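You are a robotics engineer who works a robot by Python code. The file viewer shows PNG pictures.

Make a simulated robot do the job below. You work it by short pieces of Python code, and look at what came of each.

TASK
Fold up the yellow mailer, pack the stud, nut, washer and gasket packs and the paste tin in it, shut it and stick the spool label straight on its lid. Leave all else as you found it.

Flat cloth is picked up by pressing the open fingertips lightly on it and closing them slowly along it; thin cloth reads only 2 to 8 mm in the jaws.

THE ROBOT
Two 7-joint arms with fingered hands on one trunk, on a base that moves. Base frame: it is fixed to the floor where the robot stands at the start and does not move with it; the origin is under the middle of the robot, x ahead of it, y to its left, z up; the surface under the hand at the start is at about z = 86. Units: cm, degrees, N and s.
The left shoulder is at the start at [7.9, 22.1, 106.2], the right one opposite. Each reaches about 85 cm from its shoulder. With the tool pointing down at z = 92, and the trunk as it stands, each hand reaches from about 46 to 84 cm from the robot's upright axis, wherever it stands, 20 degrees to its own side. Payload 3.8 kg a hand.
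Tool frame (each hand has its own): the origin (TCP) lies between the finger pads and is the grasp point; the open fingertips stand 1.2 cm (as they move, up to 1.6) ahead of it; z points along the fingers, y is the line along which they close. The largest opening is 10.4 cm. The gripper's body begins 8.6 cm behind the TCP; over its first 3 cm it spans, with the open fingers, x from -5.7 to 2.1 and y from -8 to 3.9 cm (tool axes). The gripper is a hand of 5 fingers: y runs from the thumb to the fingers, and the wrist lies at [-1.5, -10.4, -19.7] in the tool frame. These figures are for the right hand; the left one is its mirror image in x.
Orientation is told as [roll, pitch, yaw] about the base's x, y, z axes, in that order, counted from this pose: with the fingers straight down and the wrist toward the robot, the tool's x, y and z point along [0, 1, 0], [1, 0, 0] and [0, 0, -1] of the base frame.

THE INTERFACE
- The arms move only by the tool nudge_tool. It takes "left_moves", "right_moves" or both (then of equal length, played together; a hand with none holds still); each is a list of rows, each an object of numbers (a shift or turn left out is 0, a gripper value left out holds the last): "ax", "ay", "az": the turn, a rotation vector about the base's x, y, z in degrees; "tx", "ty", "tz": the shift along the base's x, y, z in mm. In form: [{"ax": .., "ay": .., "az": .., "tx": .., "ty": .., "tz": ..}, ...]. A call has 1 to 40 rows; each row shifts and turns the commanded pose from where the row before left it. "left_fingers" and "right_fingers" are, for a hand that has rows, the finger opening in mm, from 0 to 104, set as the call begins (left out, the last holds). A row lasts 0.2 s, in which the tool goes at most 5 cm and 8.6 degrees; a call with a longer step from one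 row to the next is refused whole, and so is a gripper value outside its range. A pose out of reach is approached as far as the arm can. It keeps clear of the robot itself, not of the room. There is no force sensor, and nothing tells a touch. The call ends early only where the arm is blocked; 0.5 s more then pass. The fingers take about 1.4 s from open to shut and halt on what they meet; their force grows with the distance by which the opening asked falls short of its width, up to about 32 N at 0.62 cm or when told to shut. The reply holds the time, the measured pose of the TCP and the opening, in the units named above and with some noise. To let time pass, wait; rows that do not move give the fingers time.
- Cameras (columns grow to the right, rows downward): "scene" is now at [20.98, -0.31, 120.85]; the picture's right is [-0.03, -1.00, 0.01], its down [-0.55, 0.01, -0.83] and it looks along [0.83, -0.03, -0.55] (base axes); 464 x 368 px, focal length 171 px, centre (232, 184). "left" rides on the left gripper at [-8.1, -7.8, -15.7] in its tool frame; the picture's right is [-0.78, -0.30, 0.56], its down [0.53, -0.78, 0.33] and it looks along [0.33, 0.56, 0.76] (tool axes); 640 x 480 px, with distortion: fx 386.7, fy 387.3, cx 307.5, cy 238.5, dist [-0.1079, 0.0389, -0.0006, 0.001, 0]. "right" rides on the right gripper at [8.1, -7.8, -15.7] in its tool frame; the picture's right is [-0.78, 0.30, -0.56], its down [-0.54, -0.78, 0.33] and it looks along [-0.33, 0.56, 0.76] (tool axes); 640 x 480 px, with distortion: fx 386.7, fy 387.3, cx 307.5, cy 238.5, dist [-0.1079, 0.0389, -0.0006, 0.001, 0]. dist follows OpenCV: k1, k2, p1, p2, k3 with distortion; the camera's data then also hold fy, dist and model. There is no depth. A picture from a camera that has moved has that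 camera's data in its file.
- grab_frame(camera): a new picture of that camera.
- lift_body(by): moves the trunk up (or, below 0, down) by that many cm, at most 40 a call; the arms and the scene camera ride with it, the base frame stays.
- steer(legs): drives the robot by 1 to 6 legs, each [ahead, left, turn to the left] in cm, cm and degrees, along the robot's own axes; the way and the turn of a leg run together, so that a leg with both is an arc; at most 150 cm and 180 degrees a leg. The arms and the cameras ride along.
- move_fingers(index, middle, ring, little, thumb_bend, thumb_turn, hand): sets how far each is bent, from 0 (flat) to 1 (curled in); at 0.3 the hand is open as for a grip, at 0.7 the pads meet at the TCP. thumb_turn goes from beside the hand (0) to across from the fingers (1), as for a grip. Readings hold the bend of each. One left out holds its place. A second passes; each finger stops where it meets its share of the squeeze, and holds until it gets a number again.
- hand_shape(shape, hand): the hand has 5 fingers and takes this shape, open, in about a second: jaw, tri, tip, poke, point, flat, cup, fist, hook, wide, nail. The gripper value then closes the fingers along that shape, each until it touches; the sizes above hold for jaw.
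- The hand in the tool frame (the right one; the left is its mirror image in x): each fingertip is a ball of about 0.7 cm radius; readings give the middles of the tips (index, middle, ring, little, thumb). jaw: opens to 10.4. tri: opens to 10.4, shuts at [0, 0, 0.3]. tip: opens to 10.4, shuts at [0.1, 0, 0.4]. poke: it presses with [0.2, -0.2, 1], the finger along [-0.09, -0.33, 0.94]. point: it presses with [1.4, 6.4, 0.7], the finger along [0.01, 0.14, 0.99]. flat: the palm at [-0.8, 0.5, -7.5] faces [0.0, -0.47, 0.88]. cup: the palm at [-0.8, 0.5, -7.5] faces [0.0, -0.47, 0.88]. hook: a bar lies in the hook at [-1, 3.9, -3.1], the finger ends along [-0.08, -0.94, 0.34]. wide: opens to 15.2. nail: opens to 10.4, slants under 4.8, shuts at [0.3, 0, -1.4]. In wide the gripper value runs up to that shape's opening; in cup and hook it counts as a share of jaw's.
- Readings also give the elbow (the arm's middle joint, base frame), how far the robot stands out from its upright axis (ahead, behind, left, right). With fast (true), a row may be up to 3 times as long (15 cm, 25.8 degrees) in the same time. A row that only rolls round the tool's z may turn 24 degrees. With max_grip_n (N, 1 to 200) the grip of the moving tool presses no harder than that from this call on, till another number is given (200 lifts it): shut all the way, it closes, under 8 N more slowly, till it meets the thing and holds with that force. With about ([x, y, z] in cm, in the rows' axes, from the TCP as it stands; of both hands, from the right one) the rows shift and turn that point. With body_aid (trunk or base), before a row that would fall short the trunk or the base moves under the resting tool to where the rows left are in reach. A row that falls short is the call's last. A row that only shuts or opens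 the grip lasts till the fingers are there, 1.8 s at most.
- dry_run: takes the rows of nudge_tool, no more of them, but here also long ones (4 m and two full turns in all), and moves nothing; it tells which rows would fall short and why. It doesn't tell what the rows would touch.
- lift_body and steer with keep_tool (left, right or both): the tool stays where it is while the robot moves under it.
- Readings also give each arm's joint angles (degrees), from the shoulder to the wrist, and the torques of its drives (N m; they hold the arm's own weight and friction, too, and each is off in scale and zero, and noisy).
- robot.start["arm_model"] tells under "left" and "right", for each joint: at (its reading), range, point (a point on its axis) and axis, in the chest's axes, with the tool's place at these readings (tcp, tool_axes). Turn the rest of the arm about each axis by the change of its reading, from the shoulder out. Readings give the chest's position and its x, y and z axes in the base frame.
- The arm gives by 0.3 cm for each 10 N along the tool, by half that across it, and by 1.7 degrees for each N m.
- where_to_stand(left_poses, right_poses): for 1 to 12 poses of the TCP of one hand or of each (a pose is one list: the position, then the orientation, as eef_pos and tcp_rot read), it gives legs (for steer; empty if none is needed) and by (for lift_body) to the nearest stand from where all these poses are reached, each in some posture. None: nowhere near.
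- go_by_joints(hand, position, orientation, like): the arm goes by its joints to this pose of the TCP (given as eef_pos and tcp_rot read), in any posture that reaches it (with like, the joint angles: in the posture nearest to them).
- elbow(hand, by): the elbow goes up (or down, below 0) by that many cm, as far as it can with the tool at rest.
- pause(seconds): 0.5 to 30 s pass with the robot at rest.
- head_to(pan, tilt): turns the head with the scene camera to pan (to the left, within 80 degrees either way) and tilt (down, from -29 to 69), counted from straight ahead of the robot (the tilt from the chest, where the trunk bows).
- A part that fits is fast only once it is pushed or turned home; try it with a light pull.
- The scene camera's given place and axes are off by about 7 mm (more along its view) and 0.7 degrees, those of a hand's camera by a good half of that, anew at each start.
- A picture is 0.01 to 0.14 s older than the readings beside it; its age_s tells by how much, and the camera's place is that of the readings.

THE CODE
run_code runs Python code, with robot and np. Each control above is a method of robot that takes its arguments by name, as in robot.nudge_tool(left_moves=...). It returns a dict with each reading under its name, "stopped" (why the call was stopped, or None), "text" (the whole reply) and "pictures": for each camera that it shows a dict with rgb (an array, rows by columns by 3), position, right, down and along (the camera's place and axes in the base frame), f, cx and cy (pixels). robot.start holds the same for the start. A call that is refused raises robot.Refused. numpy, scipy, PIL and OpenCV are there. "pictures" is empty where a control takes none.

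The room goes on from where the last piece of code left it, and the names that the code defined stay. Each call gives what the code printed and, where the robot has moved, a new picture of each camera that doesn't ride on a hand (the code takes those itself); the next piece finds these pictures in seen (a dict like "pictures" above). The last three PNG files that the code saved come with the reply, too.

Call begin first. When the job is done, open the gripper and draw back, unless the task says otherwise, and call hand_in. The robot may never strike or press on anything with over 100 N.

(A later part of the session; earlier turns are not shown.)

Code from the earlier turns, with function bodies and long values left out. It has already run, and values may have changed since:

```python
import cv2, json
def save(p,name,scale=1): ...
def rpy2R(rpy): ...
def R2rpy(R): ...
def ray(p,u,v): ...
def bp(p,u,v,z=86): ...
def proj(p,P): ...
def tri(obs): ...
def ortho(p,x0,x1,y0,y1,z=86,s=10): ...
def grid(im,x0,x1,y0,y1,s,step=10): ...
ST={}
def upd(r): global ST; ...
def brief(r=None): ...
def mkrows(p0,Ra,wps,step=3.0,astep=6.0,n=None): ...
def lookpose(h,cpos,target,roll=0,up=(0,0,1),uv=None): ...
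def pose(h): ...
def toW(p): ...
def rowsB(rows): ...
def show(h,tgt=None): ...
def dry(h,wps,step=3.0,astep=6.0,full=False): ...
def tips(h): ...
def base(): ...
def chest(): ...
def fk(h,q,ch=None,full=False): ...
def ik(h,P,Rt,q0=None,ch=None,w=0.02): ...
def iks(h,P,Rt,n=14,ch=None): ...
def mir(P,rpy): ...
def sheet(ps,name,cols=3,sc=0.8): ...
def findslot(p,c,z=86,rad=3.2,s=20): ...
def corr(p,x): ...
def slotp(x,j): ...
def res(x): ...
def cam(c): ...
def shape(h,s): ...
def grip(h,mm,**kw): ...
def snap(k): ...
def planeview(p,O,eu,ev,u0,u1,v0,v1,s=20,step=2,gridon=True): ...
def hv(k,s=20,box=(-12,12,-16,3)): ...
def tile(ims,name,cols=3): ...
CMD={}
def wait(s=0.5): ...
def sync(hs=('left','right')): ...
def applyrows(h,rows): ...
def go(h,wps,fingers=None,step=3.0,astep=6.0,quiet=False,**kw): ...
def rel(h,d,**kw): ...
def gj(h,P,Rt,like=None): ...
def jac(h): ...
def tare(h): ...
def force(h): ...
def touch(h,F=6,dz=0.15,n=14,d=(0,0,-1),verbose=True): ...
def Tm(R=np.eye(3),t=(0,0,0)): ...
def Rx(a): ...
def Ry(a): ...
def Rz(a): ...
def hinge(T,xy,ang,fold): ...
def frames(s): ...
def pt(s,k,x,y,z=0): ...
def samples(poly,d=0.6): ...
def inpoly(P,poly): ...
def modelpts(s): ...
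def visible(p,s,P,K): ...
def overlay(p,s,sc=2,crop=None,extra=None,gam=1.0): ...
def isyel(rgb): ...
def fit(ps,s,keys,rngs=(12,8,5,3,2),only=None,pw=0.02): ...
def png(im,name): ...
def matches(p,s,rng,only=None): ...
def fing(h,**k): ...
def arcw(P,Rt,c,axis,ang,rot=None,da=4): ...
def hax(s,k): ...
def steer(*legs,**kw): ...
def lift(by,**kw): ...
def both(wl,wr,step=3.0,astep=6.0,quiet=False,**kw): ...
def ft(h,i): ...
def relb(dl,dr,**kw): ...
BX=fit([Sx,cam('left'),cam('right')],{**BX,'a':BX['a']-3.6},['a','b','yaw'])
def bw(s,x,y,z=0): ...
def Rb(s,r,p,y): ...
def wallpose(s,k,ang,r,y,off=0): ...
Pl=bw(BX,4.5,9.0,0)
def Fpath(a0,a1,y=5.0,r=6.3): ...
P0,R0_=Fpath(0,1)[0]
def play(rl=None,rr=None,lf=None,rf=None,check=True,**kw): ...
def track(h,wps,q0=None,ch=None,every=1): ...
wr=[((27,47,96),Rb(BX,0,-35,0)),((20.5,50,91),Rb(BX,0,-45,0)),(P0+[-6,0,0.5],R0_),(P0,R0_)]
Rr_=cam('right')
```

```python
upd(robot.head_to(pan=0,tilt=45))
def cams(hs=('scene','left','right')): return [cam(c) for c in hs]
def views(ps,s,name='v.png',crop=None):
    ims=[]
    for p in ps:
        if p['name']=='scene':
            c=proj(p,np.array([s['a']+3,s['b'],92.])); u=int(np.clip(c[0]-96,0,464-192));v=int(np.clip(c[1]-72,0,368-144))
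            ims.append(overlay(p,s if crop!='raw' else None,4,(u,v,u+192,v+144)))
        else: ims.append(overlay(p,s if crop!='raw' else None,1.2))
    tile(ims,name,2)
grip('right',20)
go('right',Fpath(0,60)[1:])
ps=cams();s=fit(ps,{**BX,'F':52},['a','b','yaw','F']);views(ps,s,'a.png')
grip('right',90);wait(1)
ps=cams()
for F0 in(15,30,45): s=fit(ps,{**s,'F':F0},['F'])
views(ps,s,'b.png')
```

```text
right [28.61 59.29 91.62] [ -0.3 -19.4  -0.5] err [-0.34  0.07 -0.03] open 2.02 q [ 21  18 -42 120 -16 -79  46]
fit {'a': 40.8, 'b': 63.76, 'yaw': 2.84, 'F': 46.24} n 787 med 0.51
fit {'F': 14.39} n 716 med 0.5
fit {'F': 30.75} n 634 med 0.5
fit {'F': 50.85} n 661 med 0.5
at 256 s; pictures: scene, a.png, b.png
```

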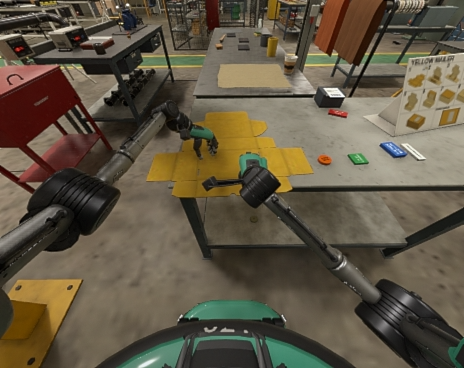

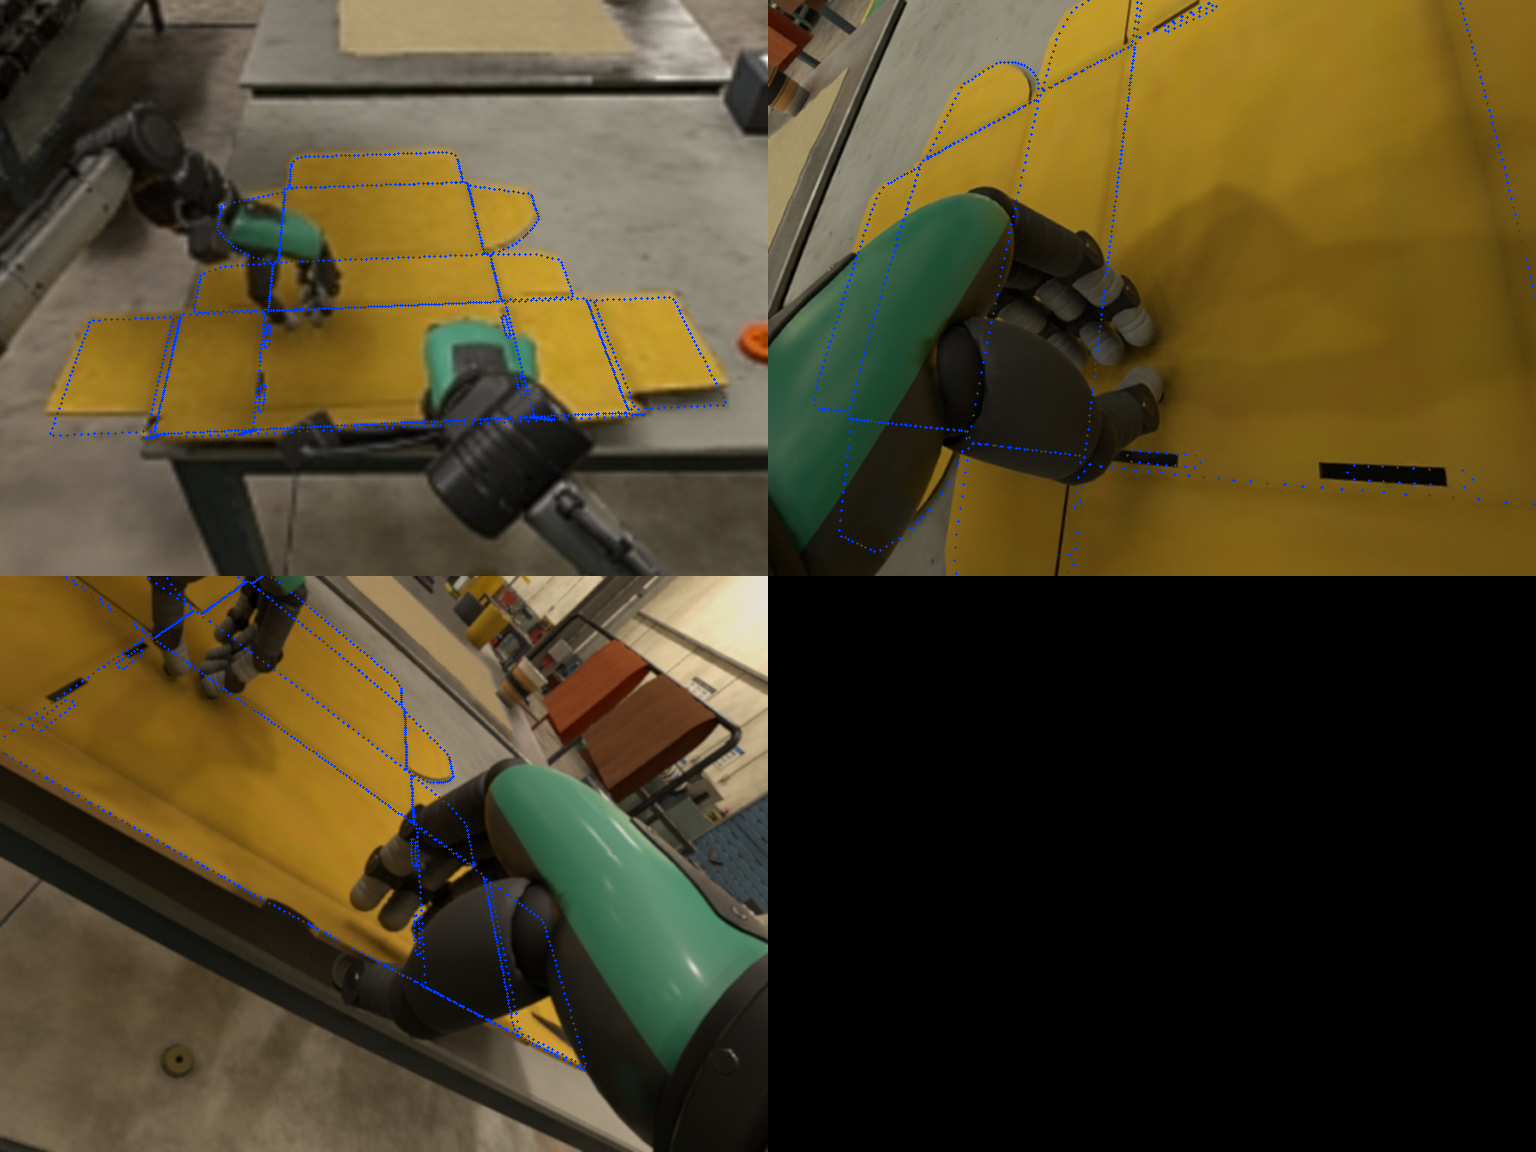

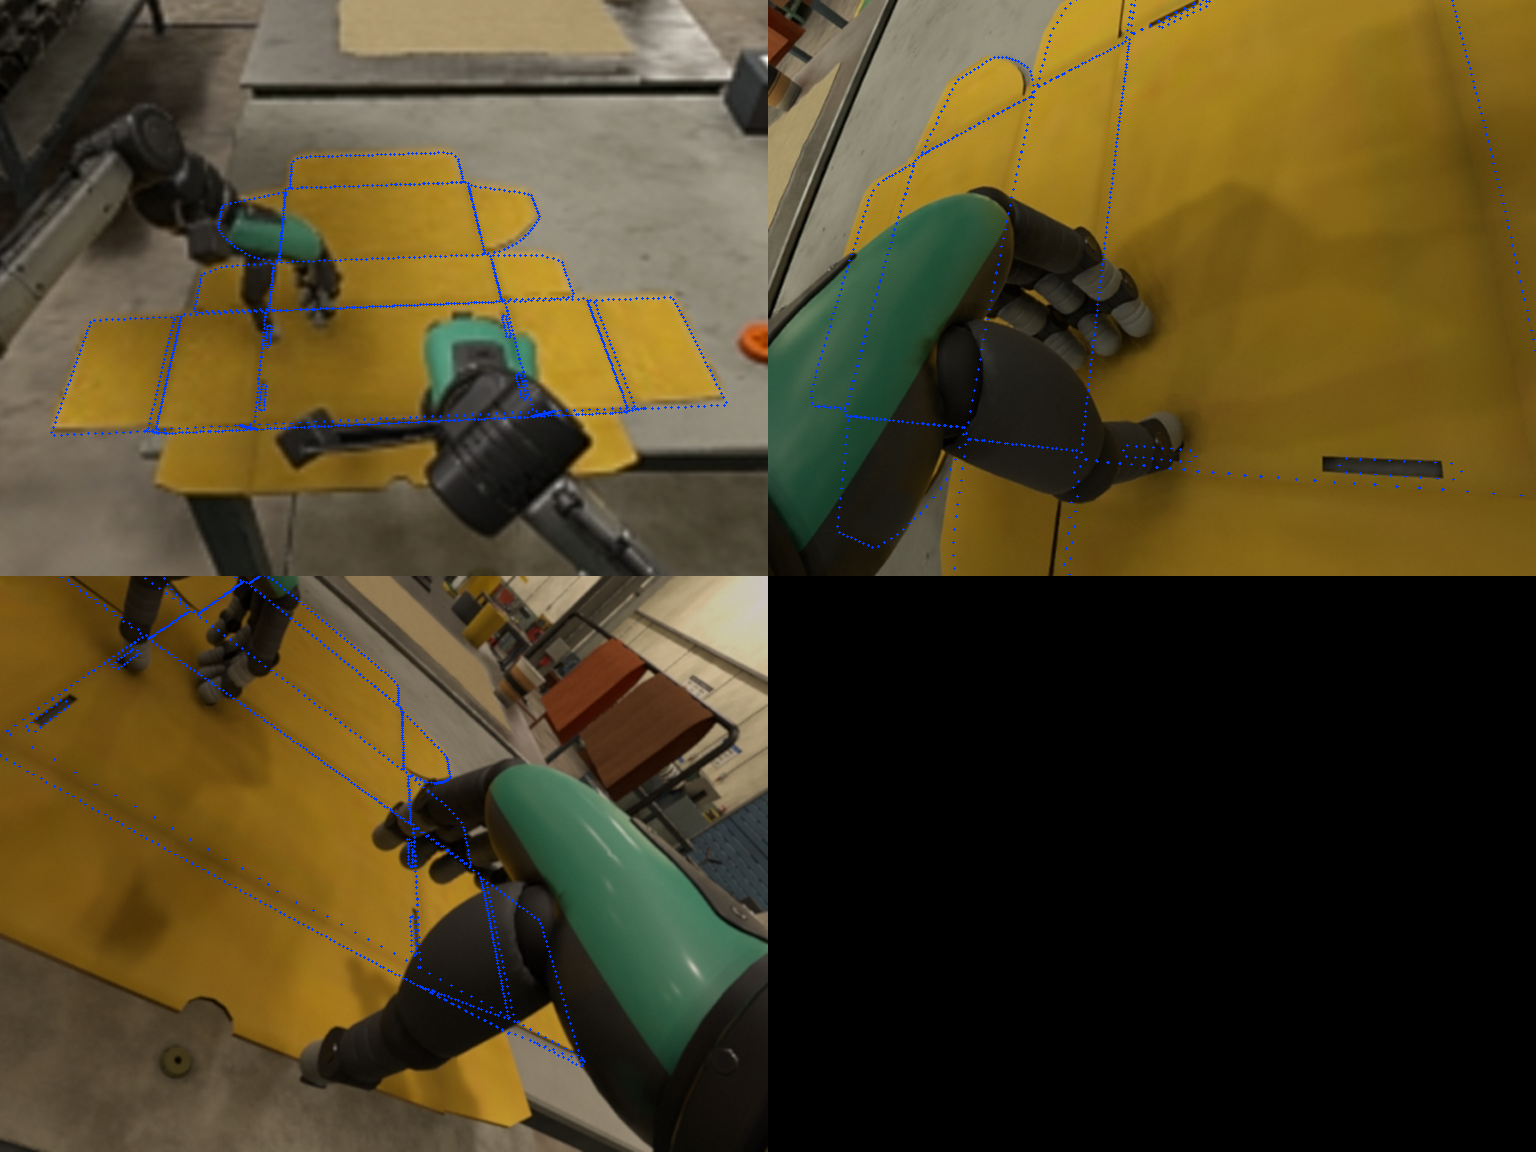

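```python
print(ST['left_fingertips'],ST['left_opening'])
rel('right',(-6,-3,2))
rel('left',(0,0,4))
ps=cams();BX=fit(ps,{**s,'F':13},['a','b','yaw','F']);views(ps,BX,'a.png')
Pl=bw(BX,0.7,10.0,0);Pl[2]=88.0
go('left',[(Pl+[0,0,3],Rb(BX,0,0,-90))],fingers=100); wait(0.5); go('left',(Pl,None))
touch('left',11,0.25);print(tips('left').round(1))
```

```text
[[-0.71, 2.25, 0.39], [1.07, 2.14, 0.33], [2.76, 2.28, 0.0], [4.3, 2.49, -1.22], [0.01, -2.62, 0.33]] 3.12
right [22.8  56.21 93.73] [ -0.4 -19.5  -0.9] err [-0.16 -0.    0.08] open 8.86 q [ 13  25 -41 135 -16 -84  46]
left [45.16 73.22 90.85] [  0.1  -0.1 -60.3] err [ 0.16  0.12 -0.15] open 3.05 q [ 64  13 -35  49  63 -72 -46]
fit {'a': 41.47, 'b': 63.74, 'yaw': 2.95, 'F': 7.72} n 892 med 0.46
left [41.74 73.96 90.86] [ -0.   -0.4 -87.2] err [ 0.08  0.19 -0.14] open 9.75 q [ 68  11 -35  40  72 -85 -74]
left [41.71 73.85 88.1 ] [ -0.2  -0.3 -86.9] err [0.05 0.08 0.1 ] open 9.75 q [ 67  10 -35  36  71 -82 -77]
[41.66 73.77 87.75] [41.67 73.81 87.76] [87.34 87.42 87.67 89.54 87.51] [ 0.1 -0.5  0.2]
[41.66 73.77 87.5 ] [41.62 73.83 87.47] [87.05 87.13 87.38 89.25 87.22] [ 0.2 -0.   0.2]
[41.66 73.77 87.25] [41.64 73.83 87.42] [87.02 87.1  87.34 89.21 87.15] [-0.4  0.1  2.9]
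[41.66 73.77 87.  ] [41.66 73.81 87.23] [86.86 86.96 87.21 89.09 86.92] [-0.3  1.1  6.6]
[41.66 73.77 86.75] [41.71 73.81 87.19] [86.85 86.9  87.21 89.09 86.85] [-0.9  0.7  9. ]
[41.66 73.77 86.5 ] [41.84 73.8  87.23] [86.93 86.92 87.29 89.17 86.85] [-2.4  2.  13.3]
[[41.5 68.4 86.9]
 [43.2 68.1 86.9]
 [45.  68.2 87.3]
 [46.4 68.6 89.2]
 [41.6 79.6 86.8]]
at 264 s; pictures: scene, a.png
```

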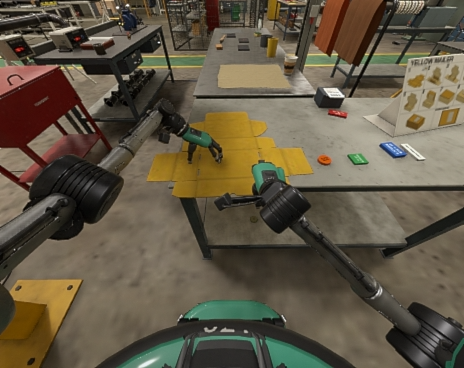

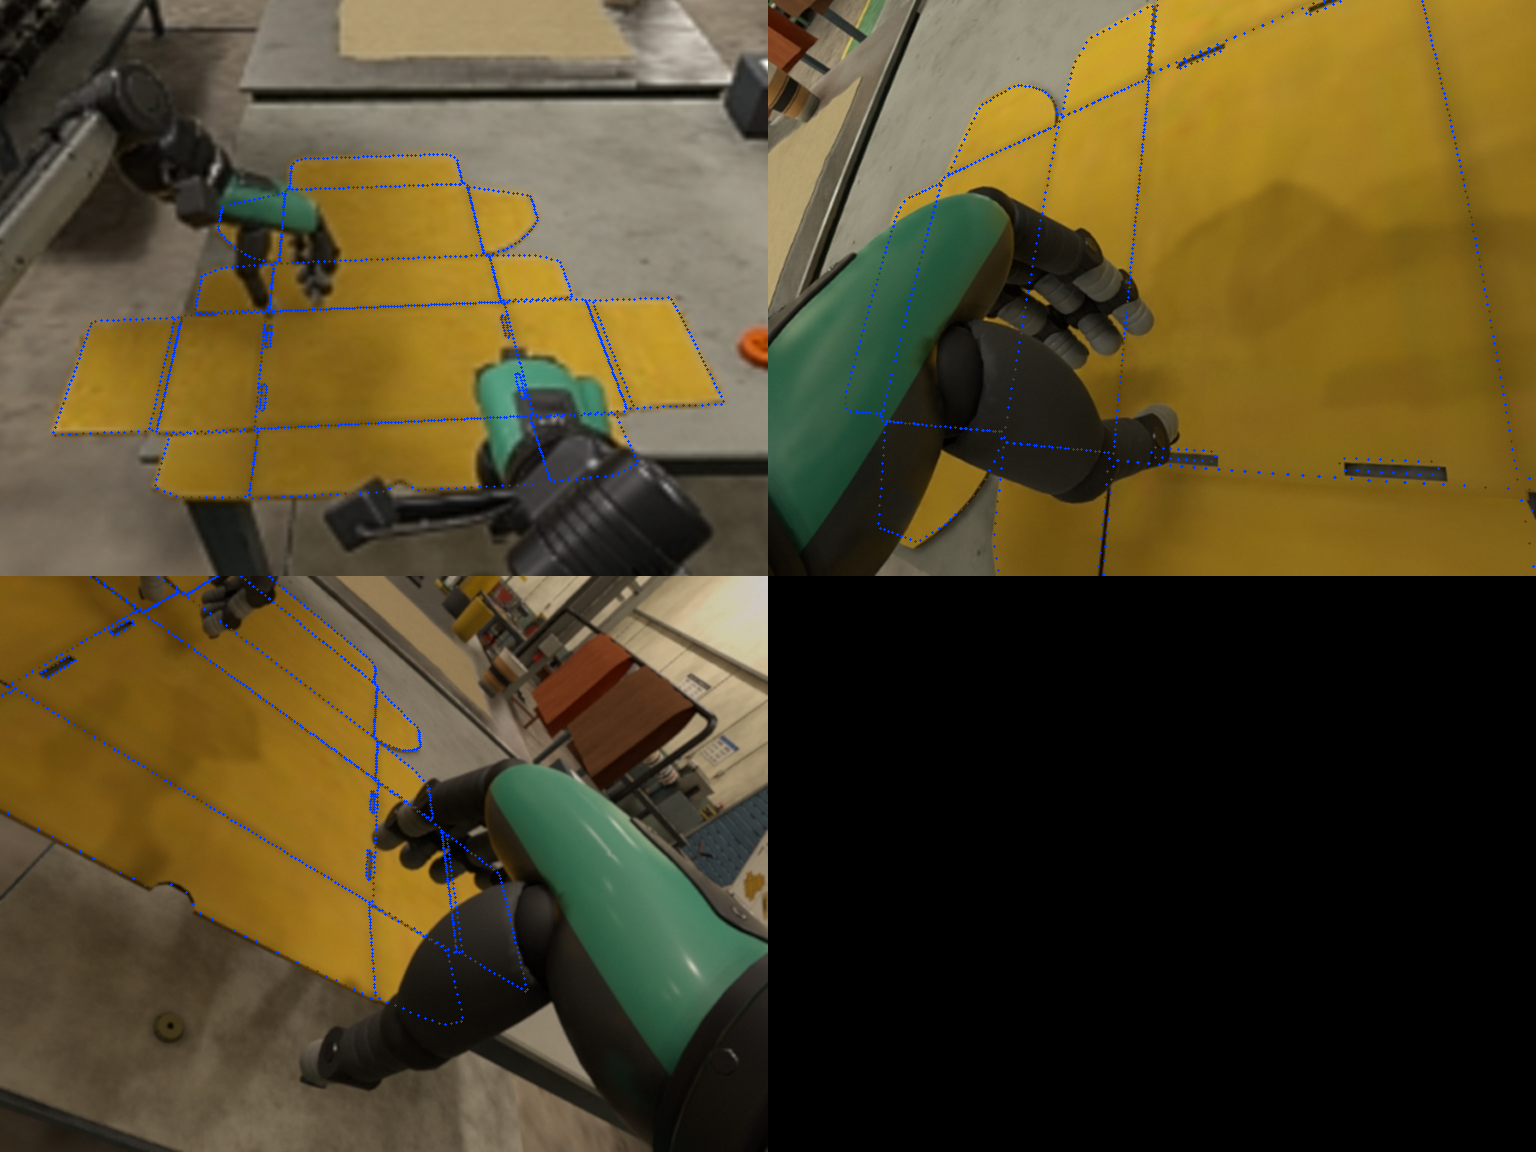

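```python
def Fpath(a0,a1,y=2.8,r=5.8):
    return [(wallpose(BX,'F',a,r,y),Rb(BX,0,-62+a*97/140,0)) for a in np.linspace(a0,a1,int(abs(a1-a0)/6)+2)]
P0,R0_=Fpath(8,9)[0]
go('right',[((20,58,91),Rb(BX,0,-45,0)),(P0+[-7,0,0.5],R0_)],fingers=50)
go('right',(P0,R0_),step=1.5); print(tips('right').round(1))
grip('right',16)
go('right',Fpath(8,50)[1:])
ps=cams();s=fit(ps,{**BX,'F':43},['a','b','yaw','F']);views(ps,s,'a.png')
go('right',Fpath(50,95)[1:])
ps=cams();s=fit(ps,{**s,'F':88},['a','b','yaw','F']);views(ps,s,'b.png')
```

```text
right [20.58 60.32 87.47] [  0.1 -56.8   2.8] err [-0.01  0.09 -0.03] open 4.91 q [ -1  30 -57 115 -85 -58  96]
right [27.45 60.15 87.01] [  0.1 -56.7   2.8] err [-0.14 -0.07  0.01] open 4.91 q [  7  25 -53 106 -80 -52  97]
[[29.5 60.9 89.5]
 [29.6 59.1 89.4]
 [29.4 57.5 89.8]
 [28.6 56.  90.5]
 [25.9 60.1 84.1]]
right [29.49 60.12 90.68] [  0.  -27.6   2.6] err [-0.11 -0.21  0.05] open 1.56 q [ 17  20 -44 118 -23 -67  50]
fit {'a': 41.7, 'b': 63.75, 'yaw': 3.6, 'F': 40.65} n 937 med 0.36
right [33.55 60.55 92.22] [-0.4  3.6  3.3] err [-0.28  0.    0.25] open 1.57 q [ 42  11 -39  97  12 -92  36]
fit {'a': 41.64, 'b': 63.69, 'yaw': 3.66, 'F': 85.75} n 779 med 0.33
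at 277 s; pictures: scene, a.png, b.png
```

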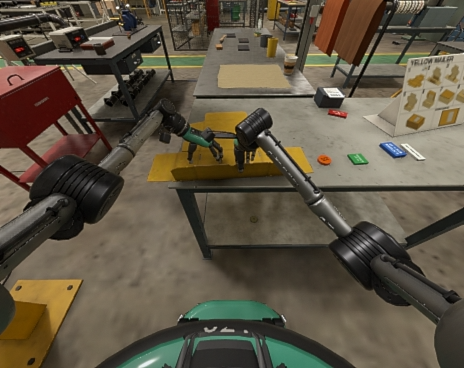

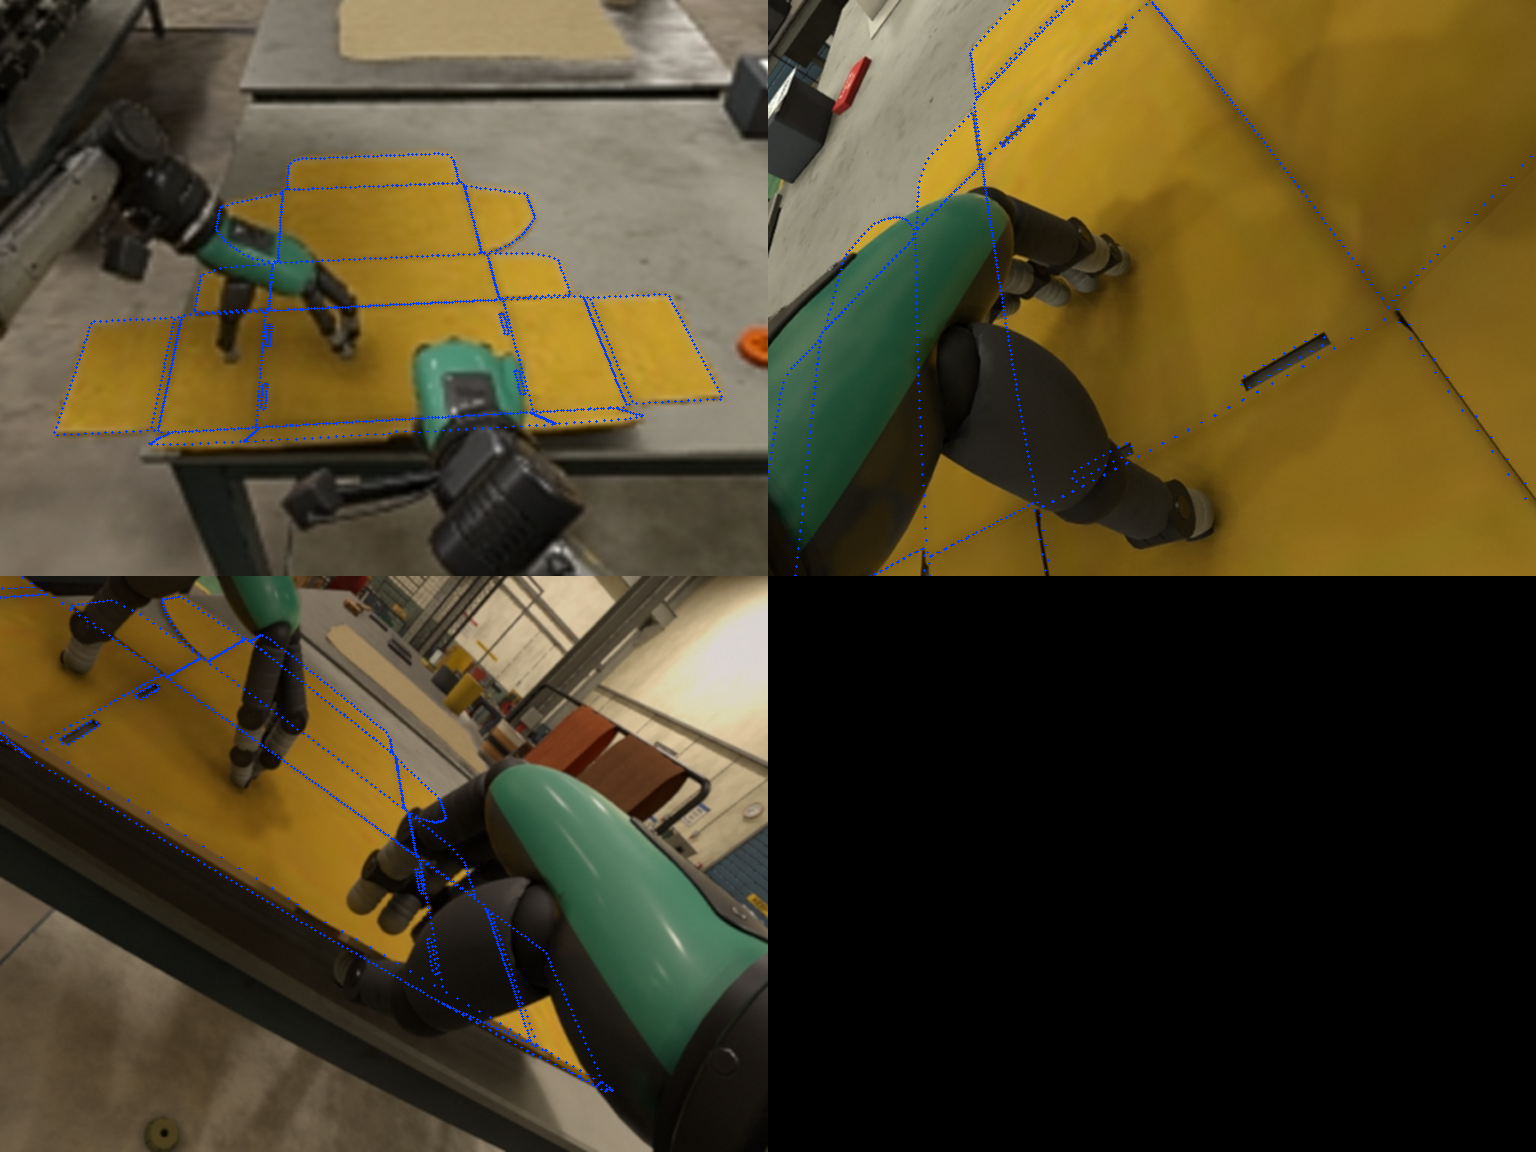

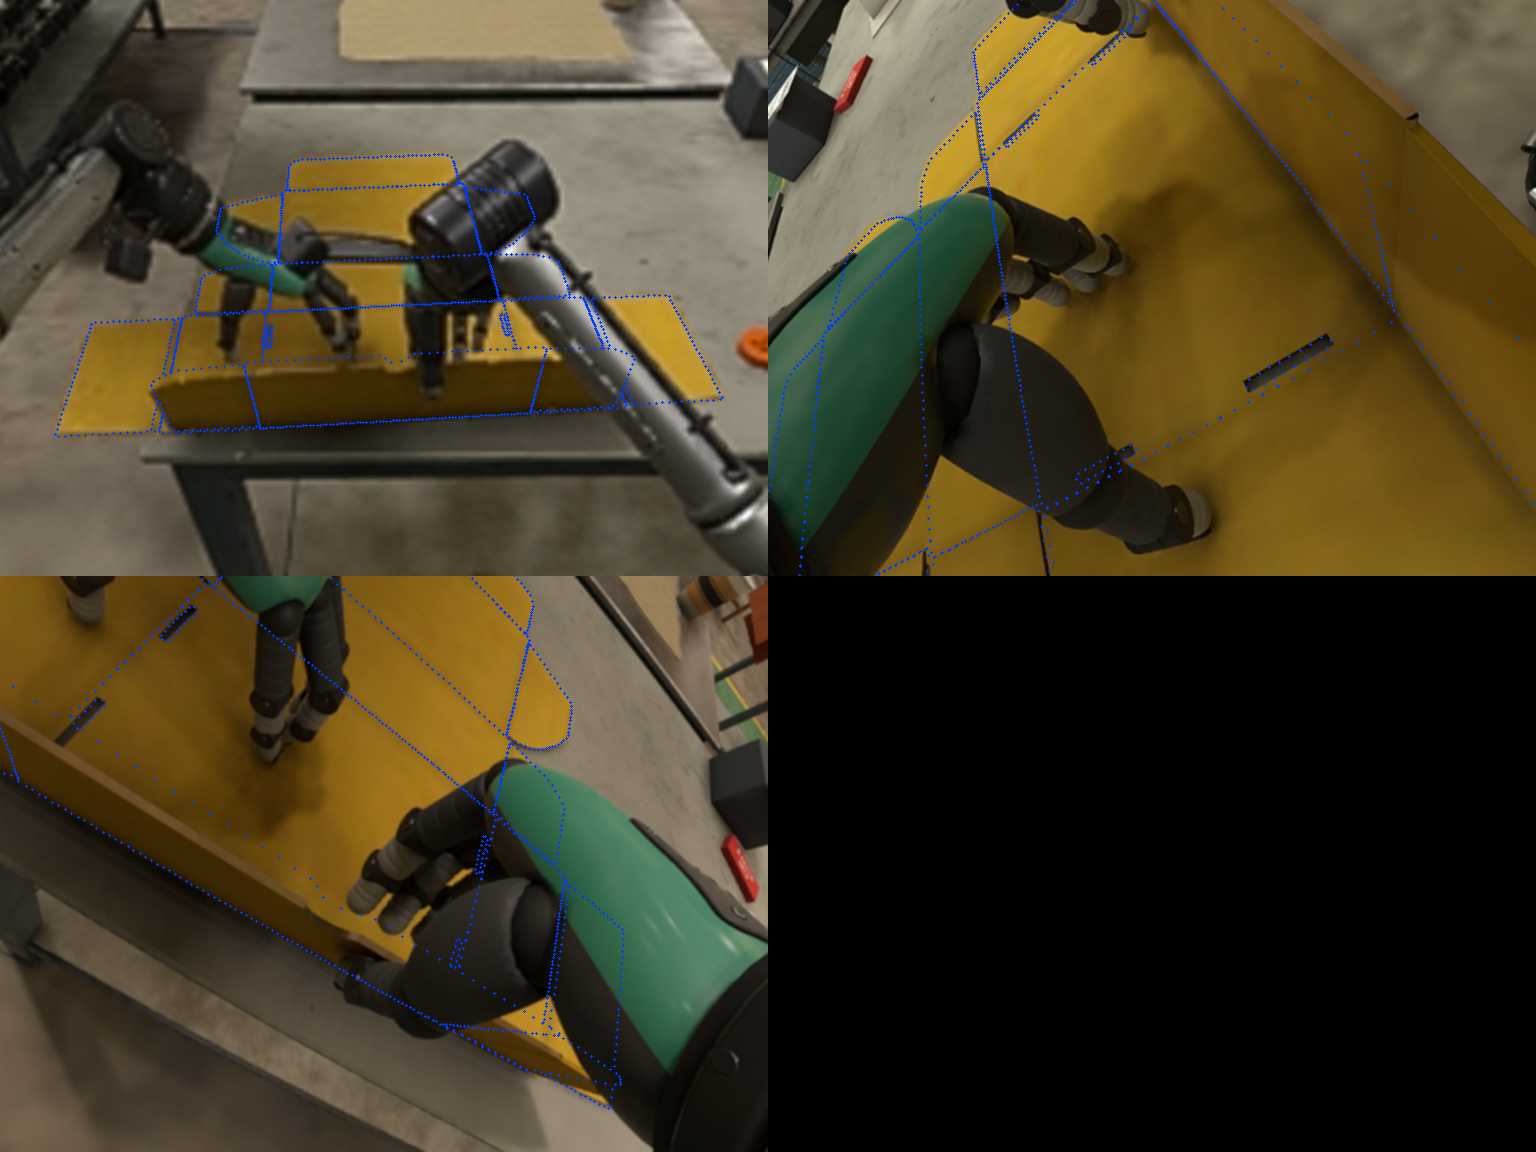

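```python
KIDS={'F':['F','FL','FR'],'B':['B','BL','BR','lid','T','DL','DR'],'lid':['lid','T','DL','DR'],'L':['L','Lr','Li'],'R':['R','Rr','Ri'],'Li':['Lr','Li'],'Ri':['Rr','Ri']}
def score(ps,s,only):
    P,Tn,K=modelpts(s);m=np.isin(K,only);P,Tn,K=P[m],Tn[m],K[m];tot=0
    for p in ps:
        if 'gr' not in p:
            b=cv2.GaussianBlur(p['rgb'].astype(np.float32),(0,0),1.0 if p['name']=='scene' else 2.0)
            Y=np.log(8+np.clip((b[...,0]+b[...,1])/2-b[...,2],0,None))*0.6+np.log(8+b[...,0])
            k=1 if p['name']=='scene' else 2
            near=cv2.dilate(isyel(p['rgb']).astype(np.uint8),np.ones((3+2*k,3+2*k)))
            p['gr']=np.dstack([cv2.Sobel(Y,cv2.CV_32F,1,0)*near,cv2.Sobel(Y,cv2.CV_32F,0,1)*near])*k/8
        vis=visible(p,s,P,K);uv=proj(p,P);t=proj(p,P+0.05*Tn)-uv;t/=np.linalg.norm(t,axis=1)[:,None]+1e-9
        H,W=p['rgb'].shape[:2];Q=P-p['position']
        ok=vis&(uv[:,0]>1)&(uv[:,0]<W-2)&(uv[:,1]>1)&(uv[:,1]<H-2)&((Q@p['along'])>0.45*np.linalg.norm(Q,axis=1))
        u=np.round(uv[ok]).astype(int);g=p['gr'][u[:,1],u[:,0]];t=t[ok]
        tot+=np.tanh(np.clip(np.abs(g[:,0]*t[:,1]-g[:,1]*t[:,0])-1.5*np.abs((g*t).sum(1)),0,None)/0.08).sum()
    return tot
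def scan(ps,s,k,lo,hi,st=1.5,only=None):
    A=np.arange(lo,hi+.01,st);sc=np.array([score(ps,{**s,k:a},only or KIDS.get(k,[k])) for a in A])
    pk=[i for i in np.argsort(-sc) if (i==0 or sc[i]>=sc[i-1]) and (i==len(A)-1 or sc[i]>=sc[i+1])][:3]
    print('scan',k,[(float(A[i].round(1)),int(sc[i])) for i in pk],'med',int(np.median(sc)))
    return {**s,k:float(A[pk[0]])}
s=scan(ps,s,'F',50,110);BX=s
go('right',Fpath(95,135)[1:])
ps=cams();s=scan(ps,s,'F',80,140);views(ps,s,'a.png');print(ST['right_fingertips'])
```

```text
scan F [(78.5, 237), (72.5, 221), (50.0, 204)] med 166
right [37.52 60.77 90.63] [ 0.  31.3  4.2] err [-0.11  0.14  0.34] open 1.5 q [ 68  -1 -43  46  35 -95  26]
scan F [(122.0, 276), (104.0, 243), (140.0, 234)] med 219
[[0.69, 1.45, 0.41], [-1.15, 1.55, 0.45], [-2.73, 1.55, 0.05], [-4.22, 1.73, -1.17], [-0.12, -1.63, 0.24]]
at 282 s; pictures: scene, a.png
```

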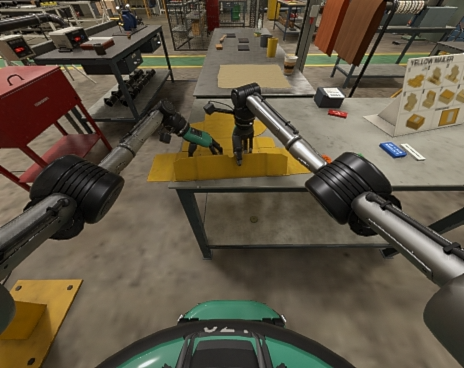

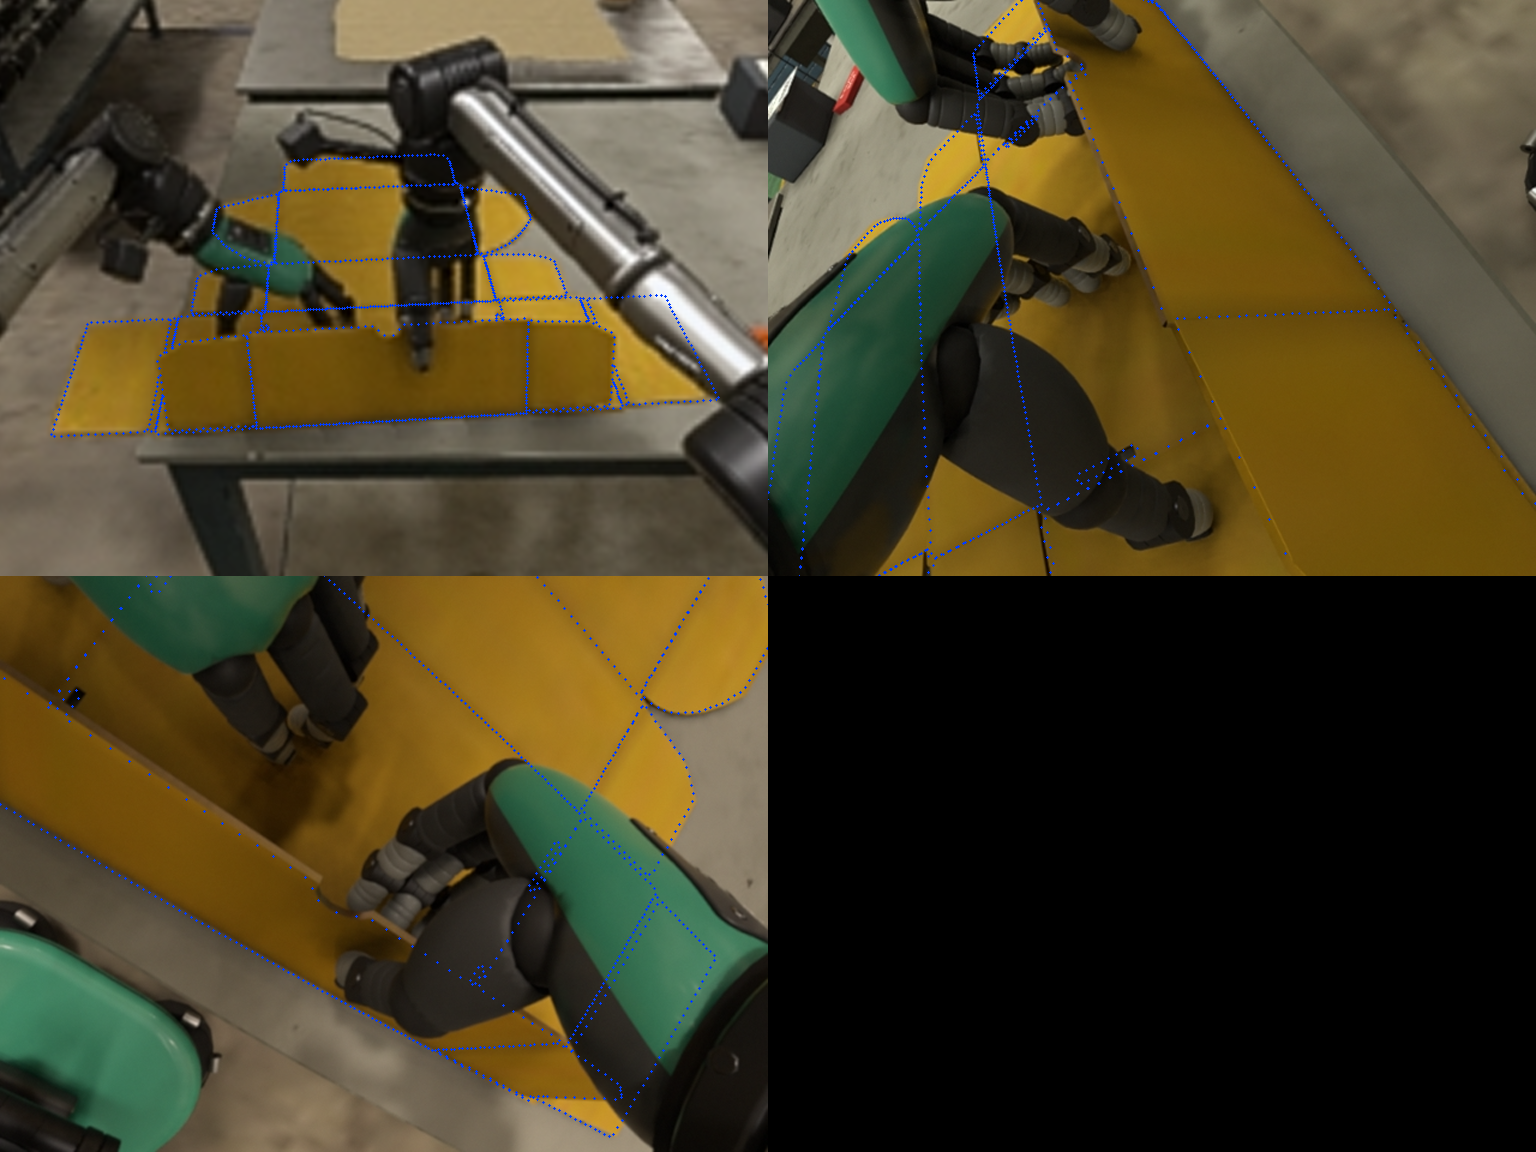

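```python
go('right',Fpath(135,118)[1:],fingers=45)
go('right',Fpath(118,92)[1:],fingers=80);wait(1)
ps=cams();s=scan(ps,s,'F',40,125);views(ps,s,'a.png');print(tips('right').round(1))
wait(6);ps=cams();s=scan(ps,s,'F',40,125)
```

```text
right [36.12 60.61 91.37] [-0.1 19.6  3.4] err [-0.14  0.07  0.06] open 4.3 q [ 59   9 -46  72  32 -94  35]
right [33.68 60.35 92.04] [-0.2  1.3  3.3] err [-0.06 -0.04  0.05] open 7.98 q [ 48  19 -48  98  19 -88  45]
scan F [(47.5, 238), (88.0, 223), (94.0, 217)] med 164
[[38.3 61.2 91.5]
 [38.3 59.4 91.5]
 [38.5 57.8 91.9]
 [38.6 56.4 93.4]
 [28.9 59.8 91.8]]
scan F [(47.5, 235), (91.0, 212), (94.0, 208)] med 161
at 298 s; pictures: scene, a.png
```

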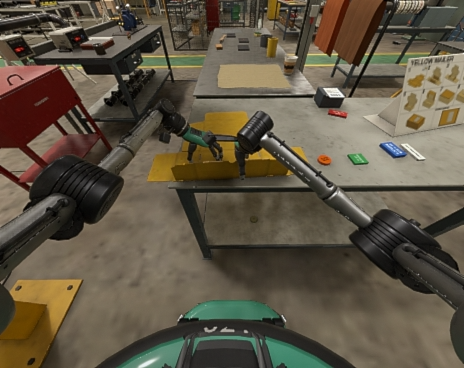

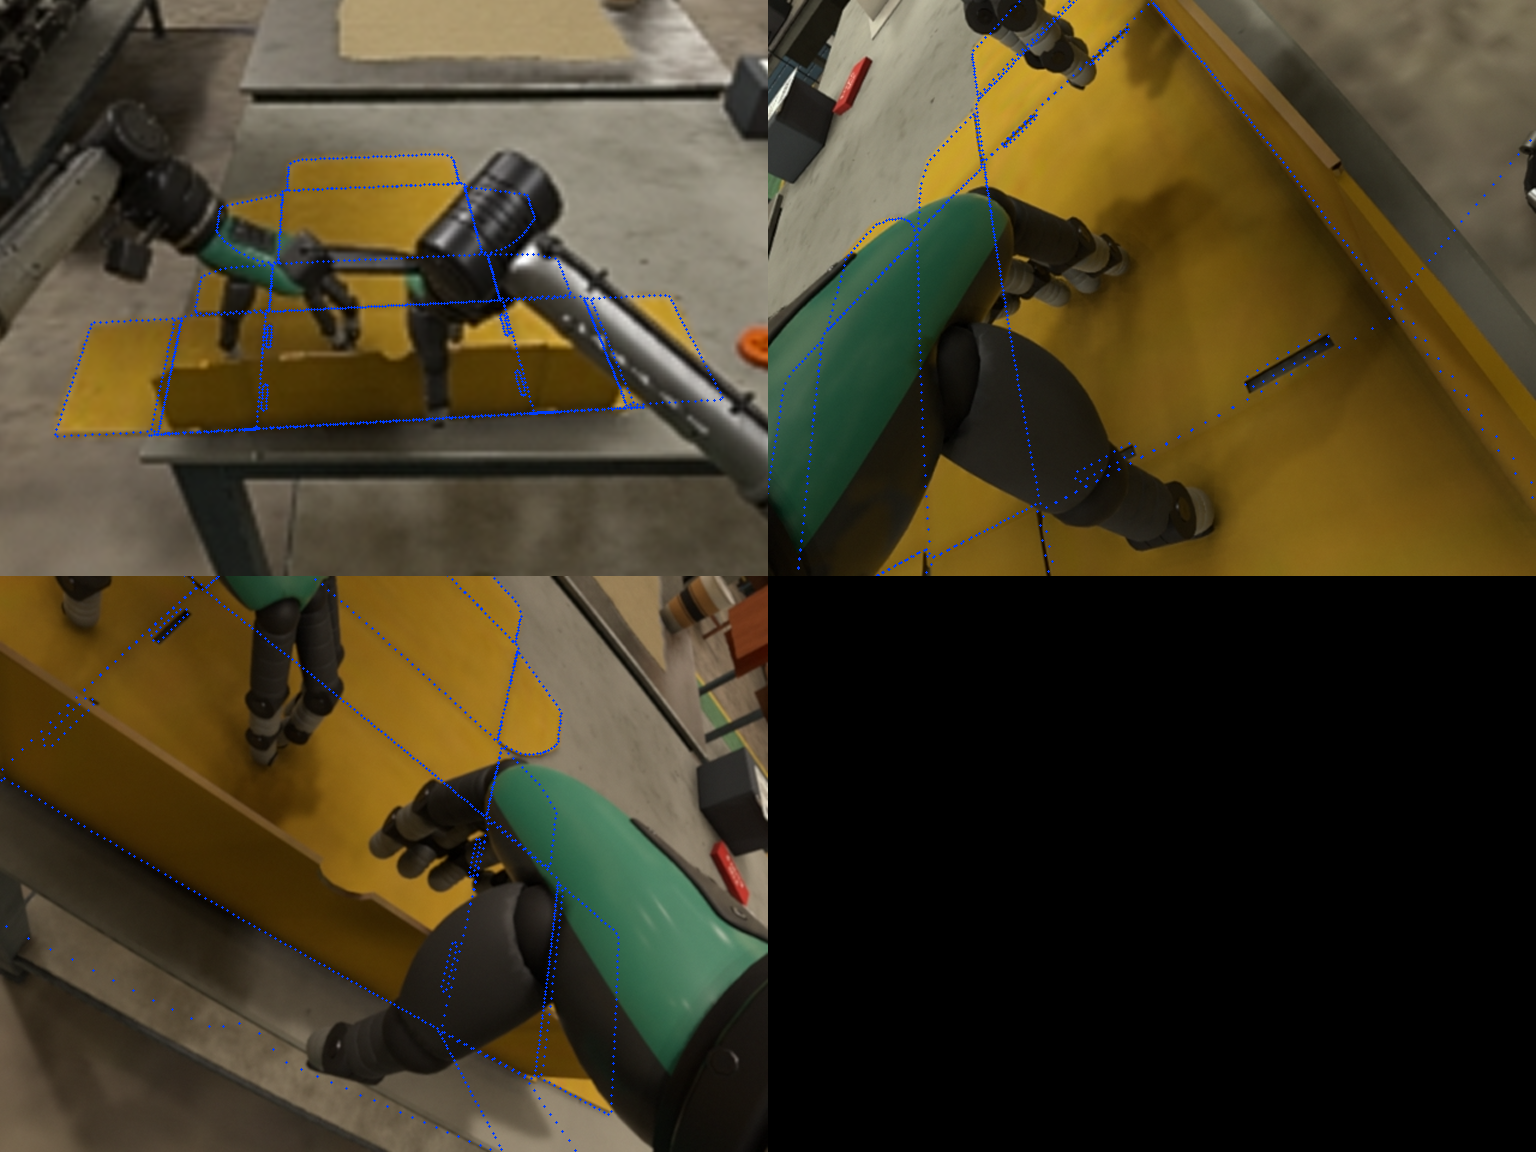

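```python
BX={**s,'F':91}
rel('left',(0,0,14),quiet=True); rel('right',(0,0,6),quiet=True)
def Rw(s,h,roll=15,pitch=0,yaw=0): return Rb(s,-roll if h=='left' else roll,pitch,yaw)
def gp(s,h,dz=0): return wallpose(s,'F',s['F'],6.5,-9 if h=='left' else 9)+[0,0,dz],Rw(s,h)
print(Rw(BX,'left')[:,2],Rw(BX,'right')[:,2])
both(gp(BX,'left',8),gp(BX,'right',8),lf=50,rf=50)
ps=cams();BX=scan(ps,BX,'F',75,110);BX=fit(ps,BX,['a','b','yaw','F'],(6,4,3));views(ps,BX,'a.png')
```

```text
[ 0.01651005 -0.25829192 -0.96592583] [-0.01651005  0.25829192 -0.96592583]
left [ 33.    72.33 100.71] [-15.   -0.4   3.6] err [0.1  0.17 0.02] open 4.95 q [ 42  25 -30 112  28 -92  49]
right [ 33.82  54.38 100.57] [14.9 -0.1  3.6] err [-0.22  0.19 -0.12] open 4.92 q [ 45  28 -30 108  37 -87  41]
scan F [(88.5, 302), (78.0, 222)] med 203
fit {'a': 41.63, 'b': 63.7, 'yaw': 3.58, 'F': 90.7} n 1390 med 0.46
at 307 s; pictures: scene, a.png
```

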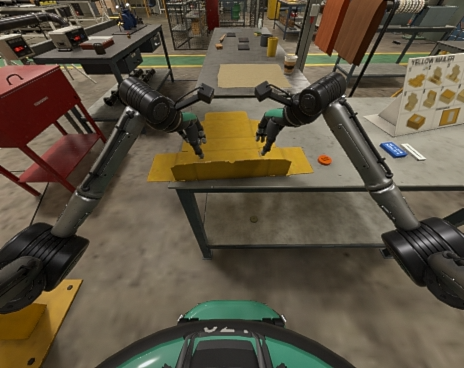

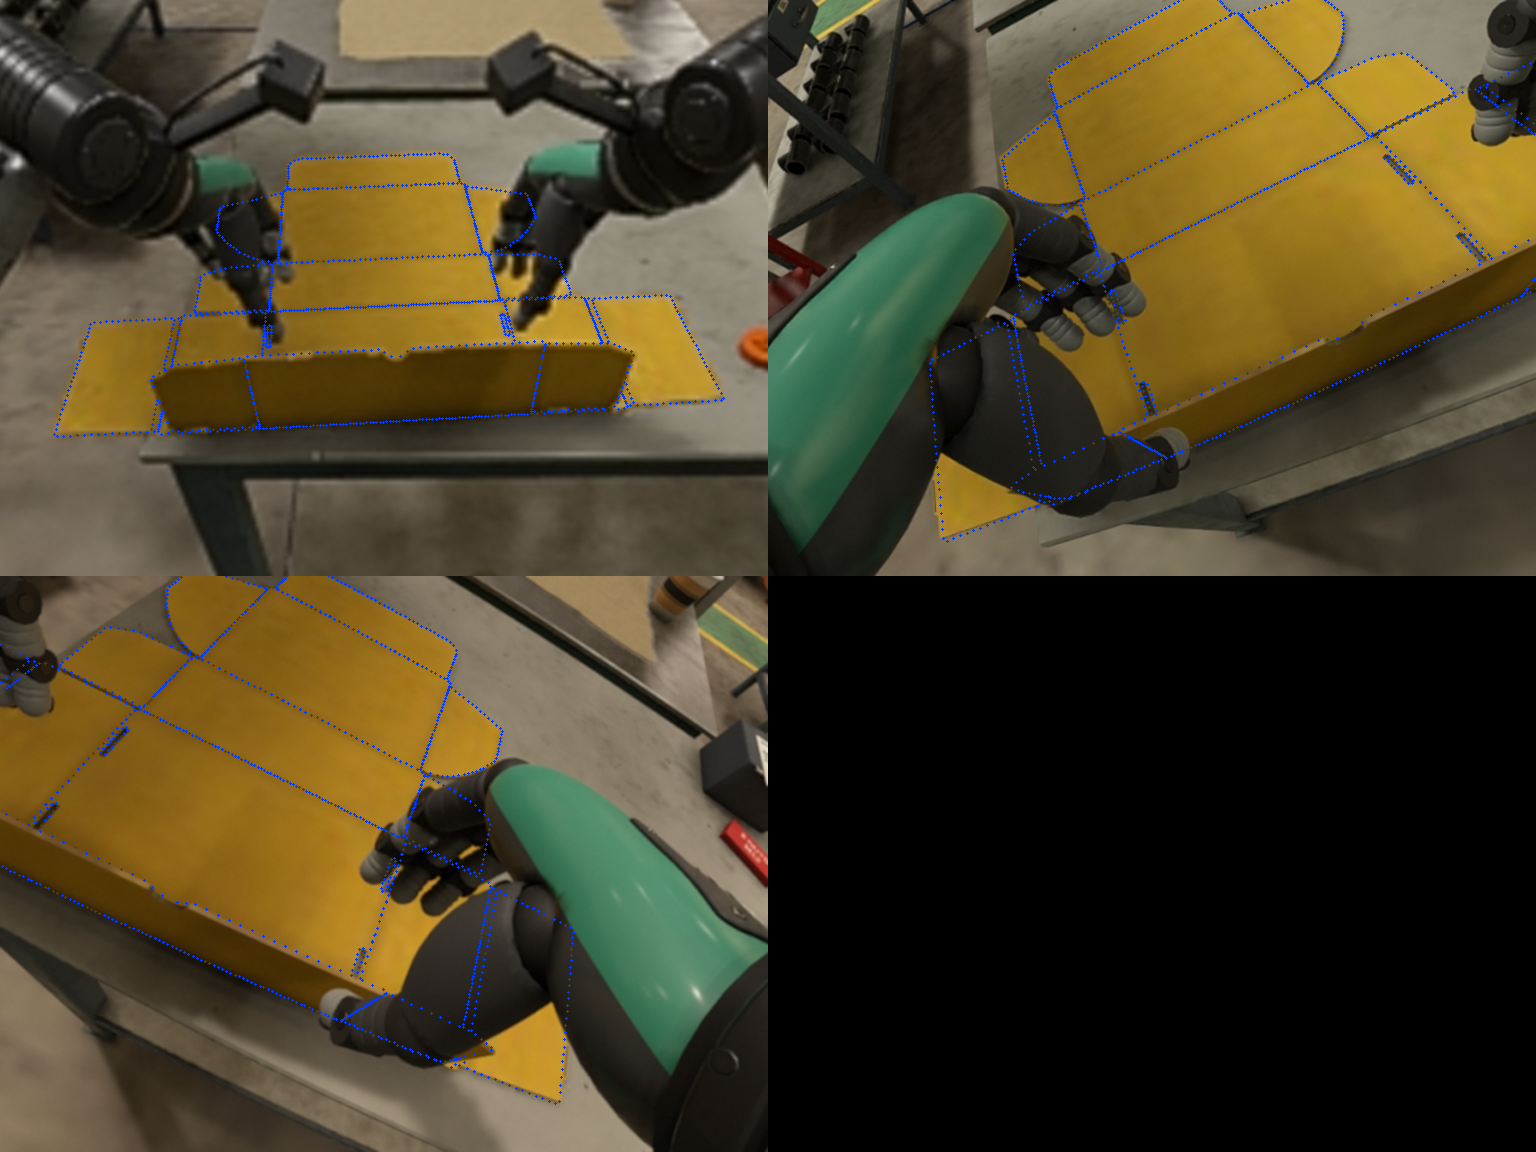

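```python
def gp(s,h,dz=0): return wallpose(s,'F',s['F'],6.5,-8 if h=='left' else 8,-0.1)+[0,0,dz],Rw(s,h,18)
def boxmove(s0,s1,n=None,step=1.2,astep=2.5,dz=0):
    T0_=Tm(Rz(s0['yaw']),(s0['a'],s0['b'],0));wl=[];wr=[]
    n=n or int(max(abs(s1['yaw']-s0['yaw'])/astep,np.hypot(s1['a']-s0['a'],s1['b']-s0['b'])/step))+1
    for i in range(1,n+1):
        f=i/n;T=Tm(Rz(s0['yaw']+f*(s1['yaw']-s0['yaw'])),(s0['a']+f*(s1['a']-s0['a']),s0['b']+f*(s1['b']-s0['b']),dz))@np.linalg.inv(T0_)
        for h,w in(('left',wl),('right',wr)): w.append((T[:3,:3]@CMD[h][0]+T[:3,3],T[:3,:3]@CMD[h][1]))
    return wl,wr
both(gp(BX,'left',0),gp(BX,'right',0),step=2)
play([{}],[{}],lf=0,rf=0,max_grip_n=6); wait(1); print(ST['left_opening'],ST['right_opening'])
B1={**BX,'a':42.5,'b':65,'yaw':28}
both(*boxmove(BX,B1))
ps=cams();B1=fit(ps,B1,['a','b','yaw','F'],(10,6,4,3));views(ps,B1,'a.png')
```

```text
left [33.01 71.21 92.67] [-18.2  -0.4   3.4] err [ 0.19  0.04 -0.02] open 4.95 q [ 33  25 -32 109  24 -78  50]
right [33.61 55.23 92.72] [18.  -0.3  3.4] err [-0.21  0.03  0.03] open 4.92 q [ 35  28 -31 106  33 -75  40]
0.12 0.0
left [31.37 68.26 92.65] [-18.1  -0.3  27.8] err [-0.02  0.1  -0.04] open 0.1 q [ 32  15 -39 111   0 -94  74]
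right [38.79 53.96 92.66] [17.9  0.1 27.7] err [-0.12 -0.07 -0.03] open 0.0 q [ 48  24 -31  81  58 -72   3]
fit {'a': 42.27, 'b': 64.86, 'yaw': 27.33, 'F': 87.92} n 1158 med 0.26
at 314 s; pictures: scene, a.png
```

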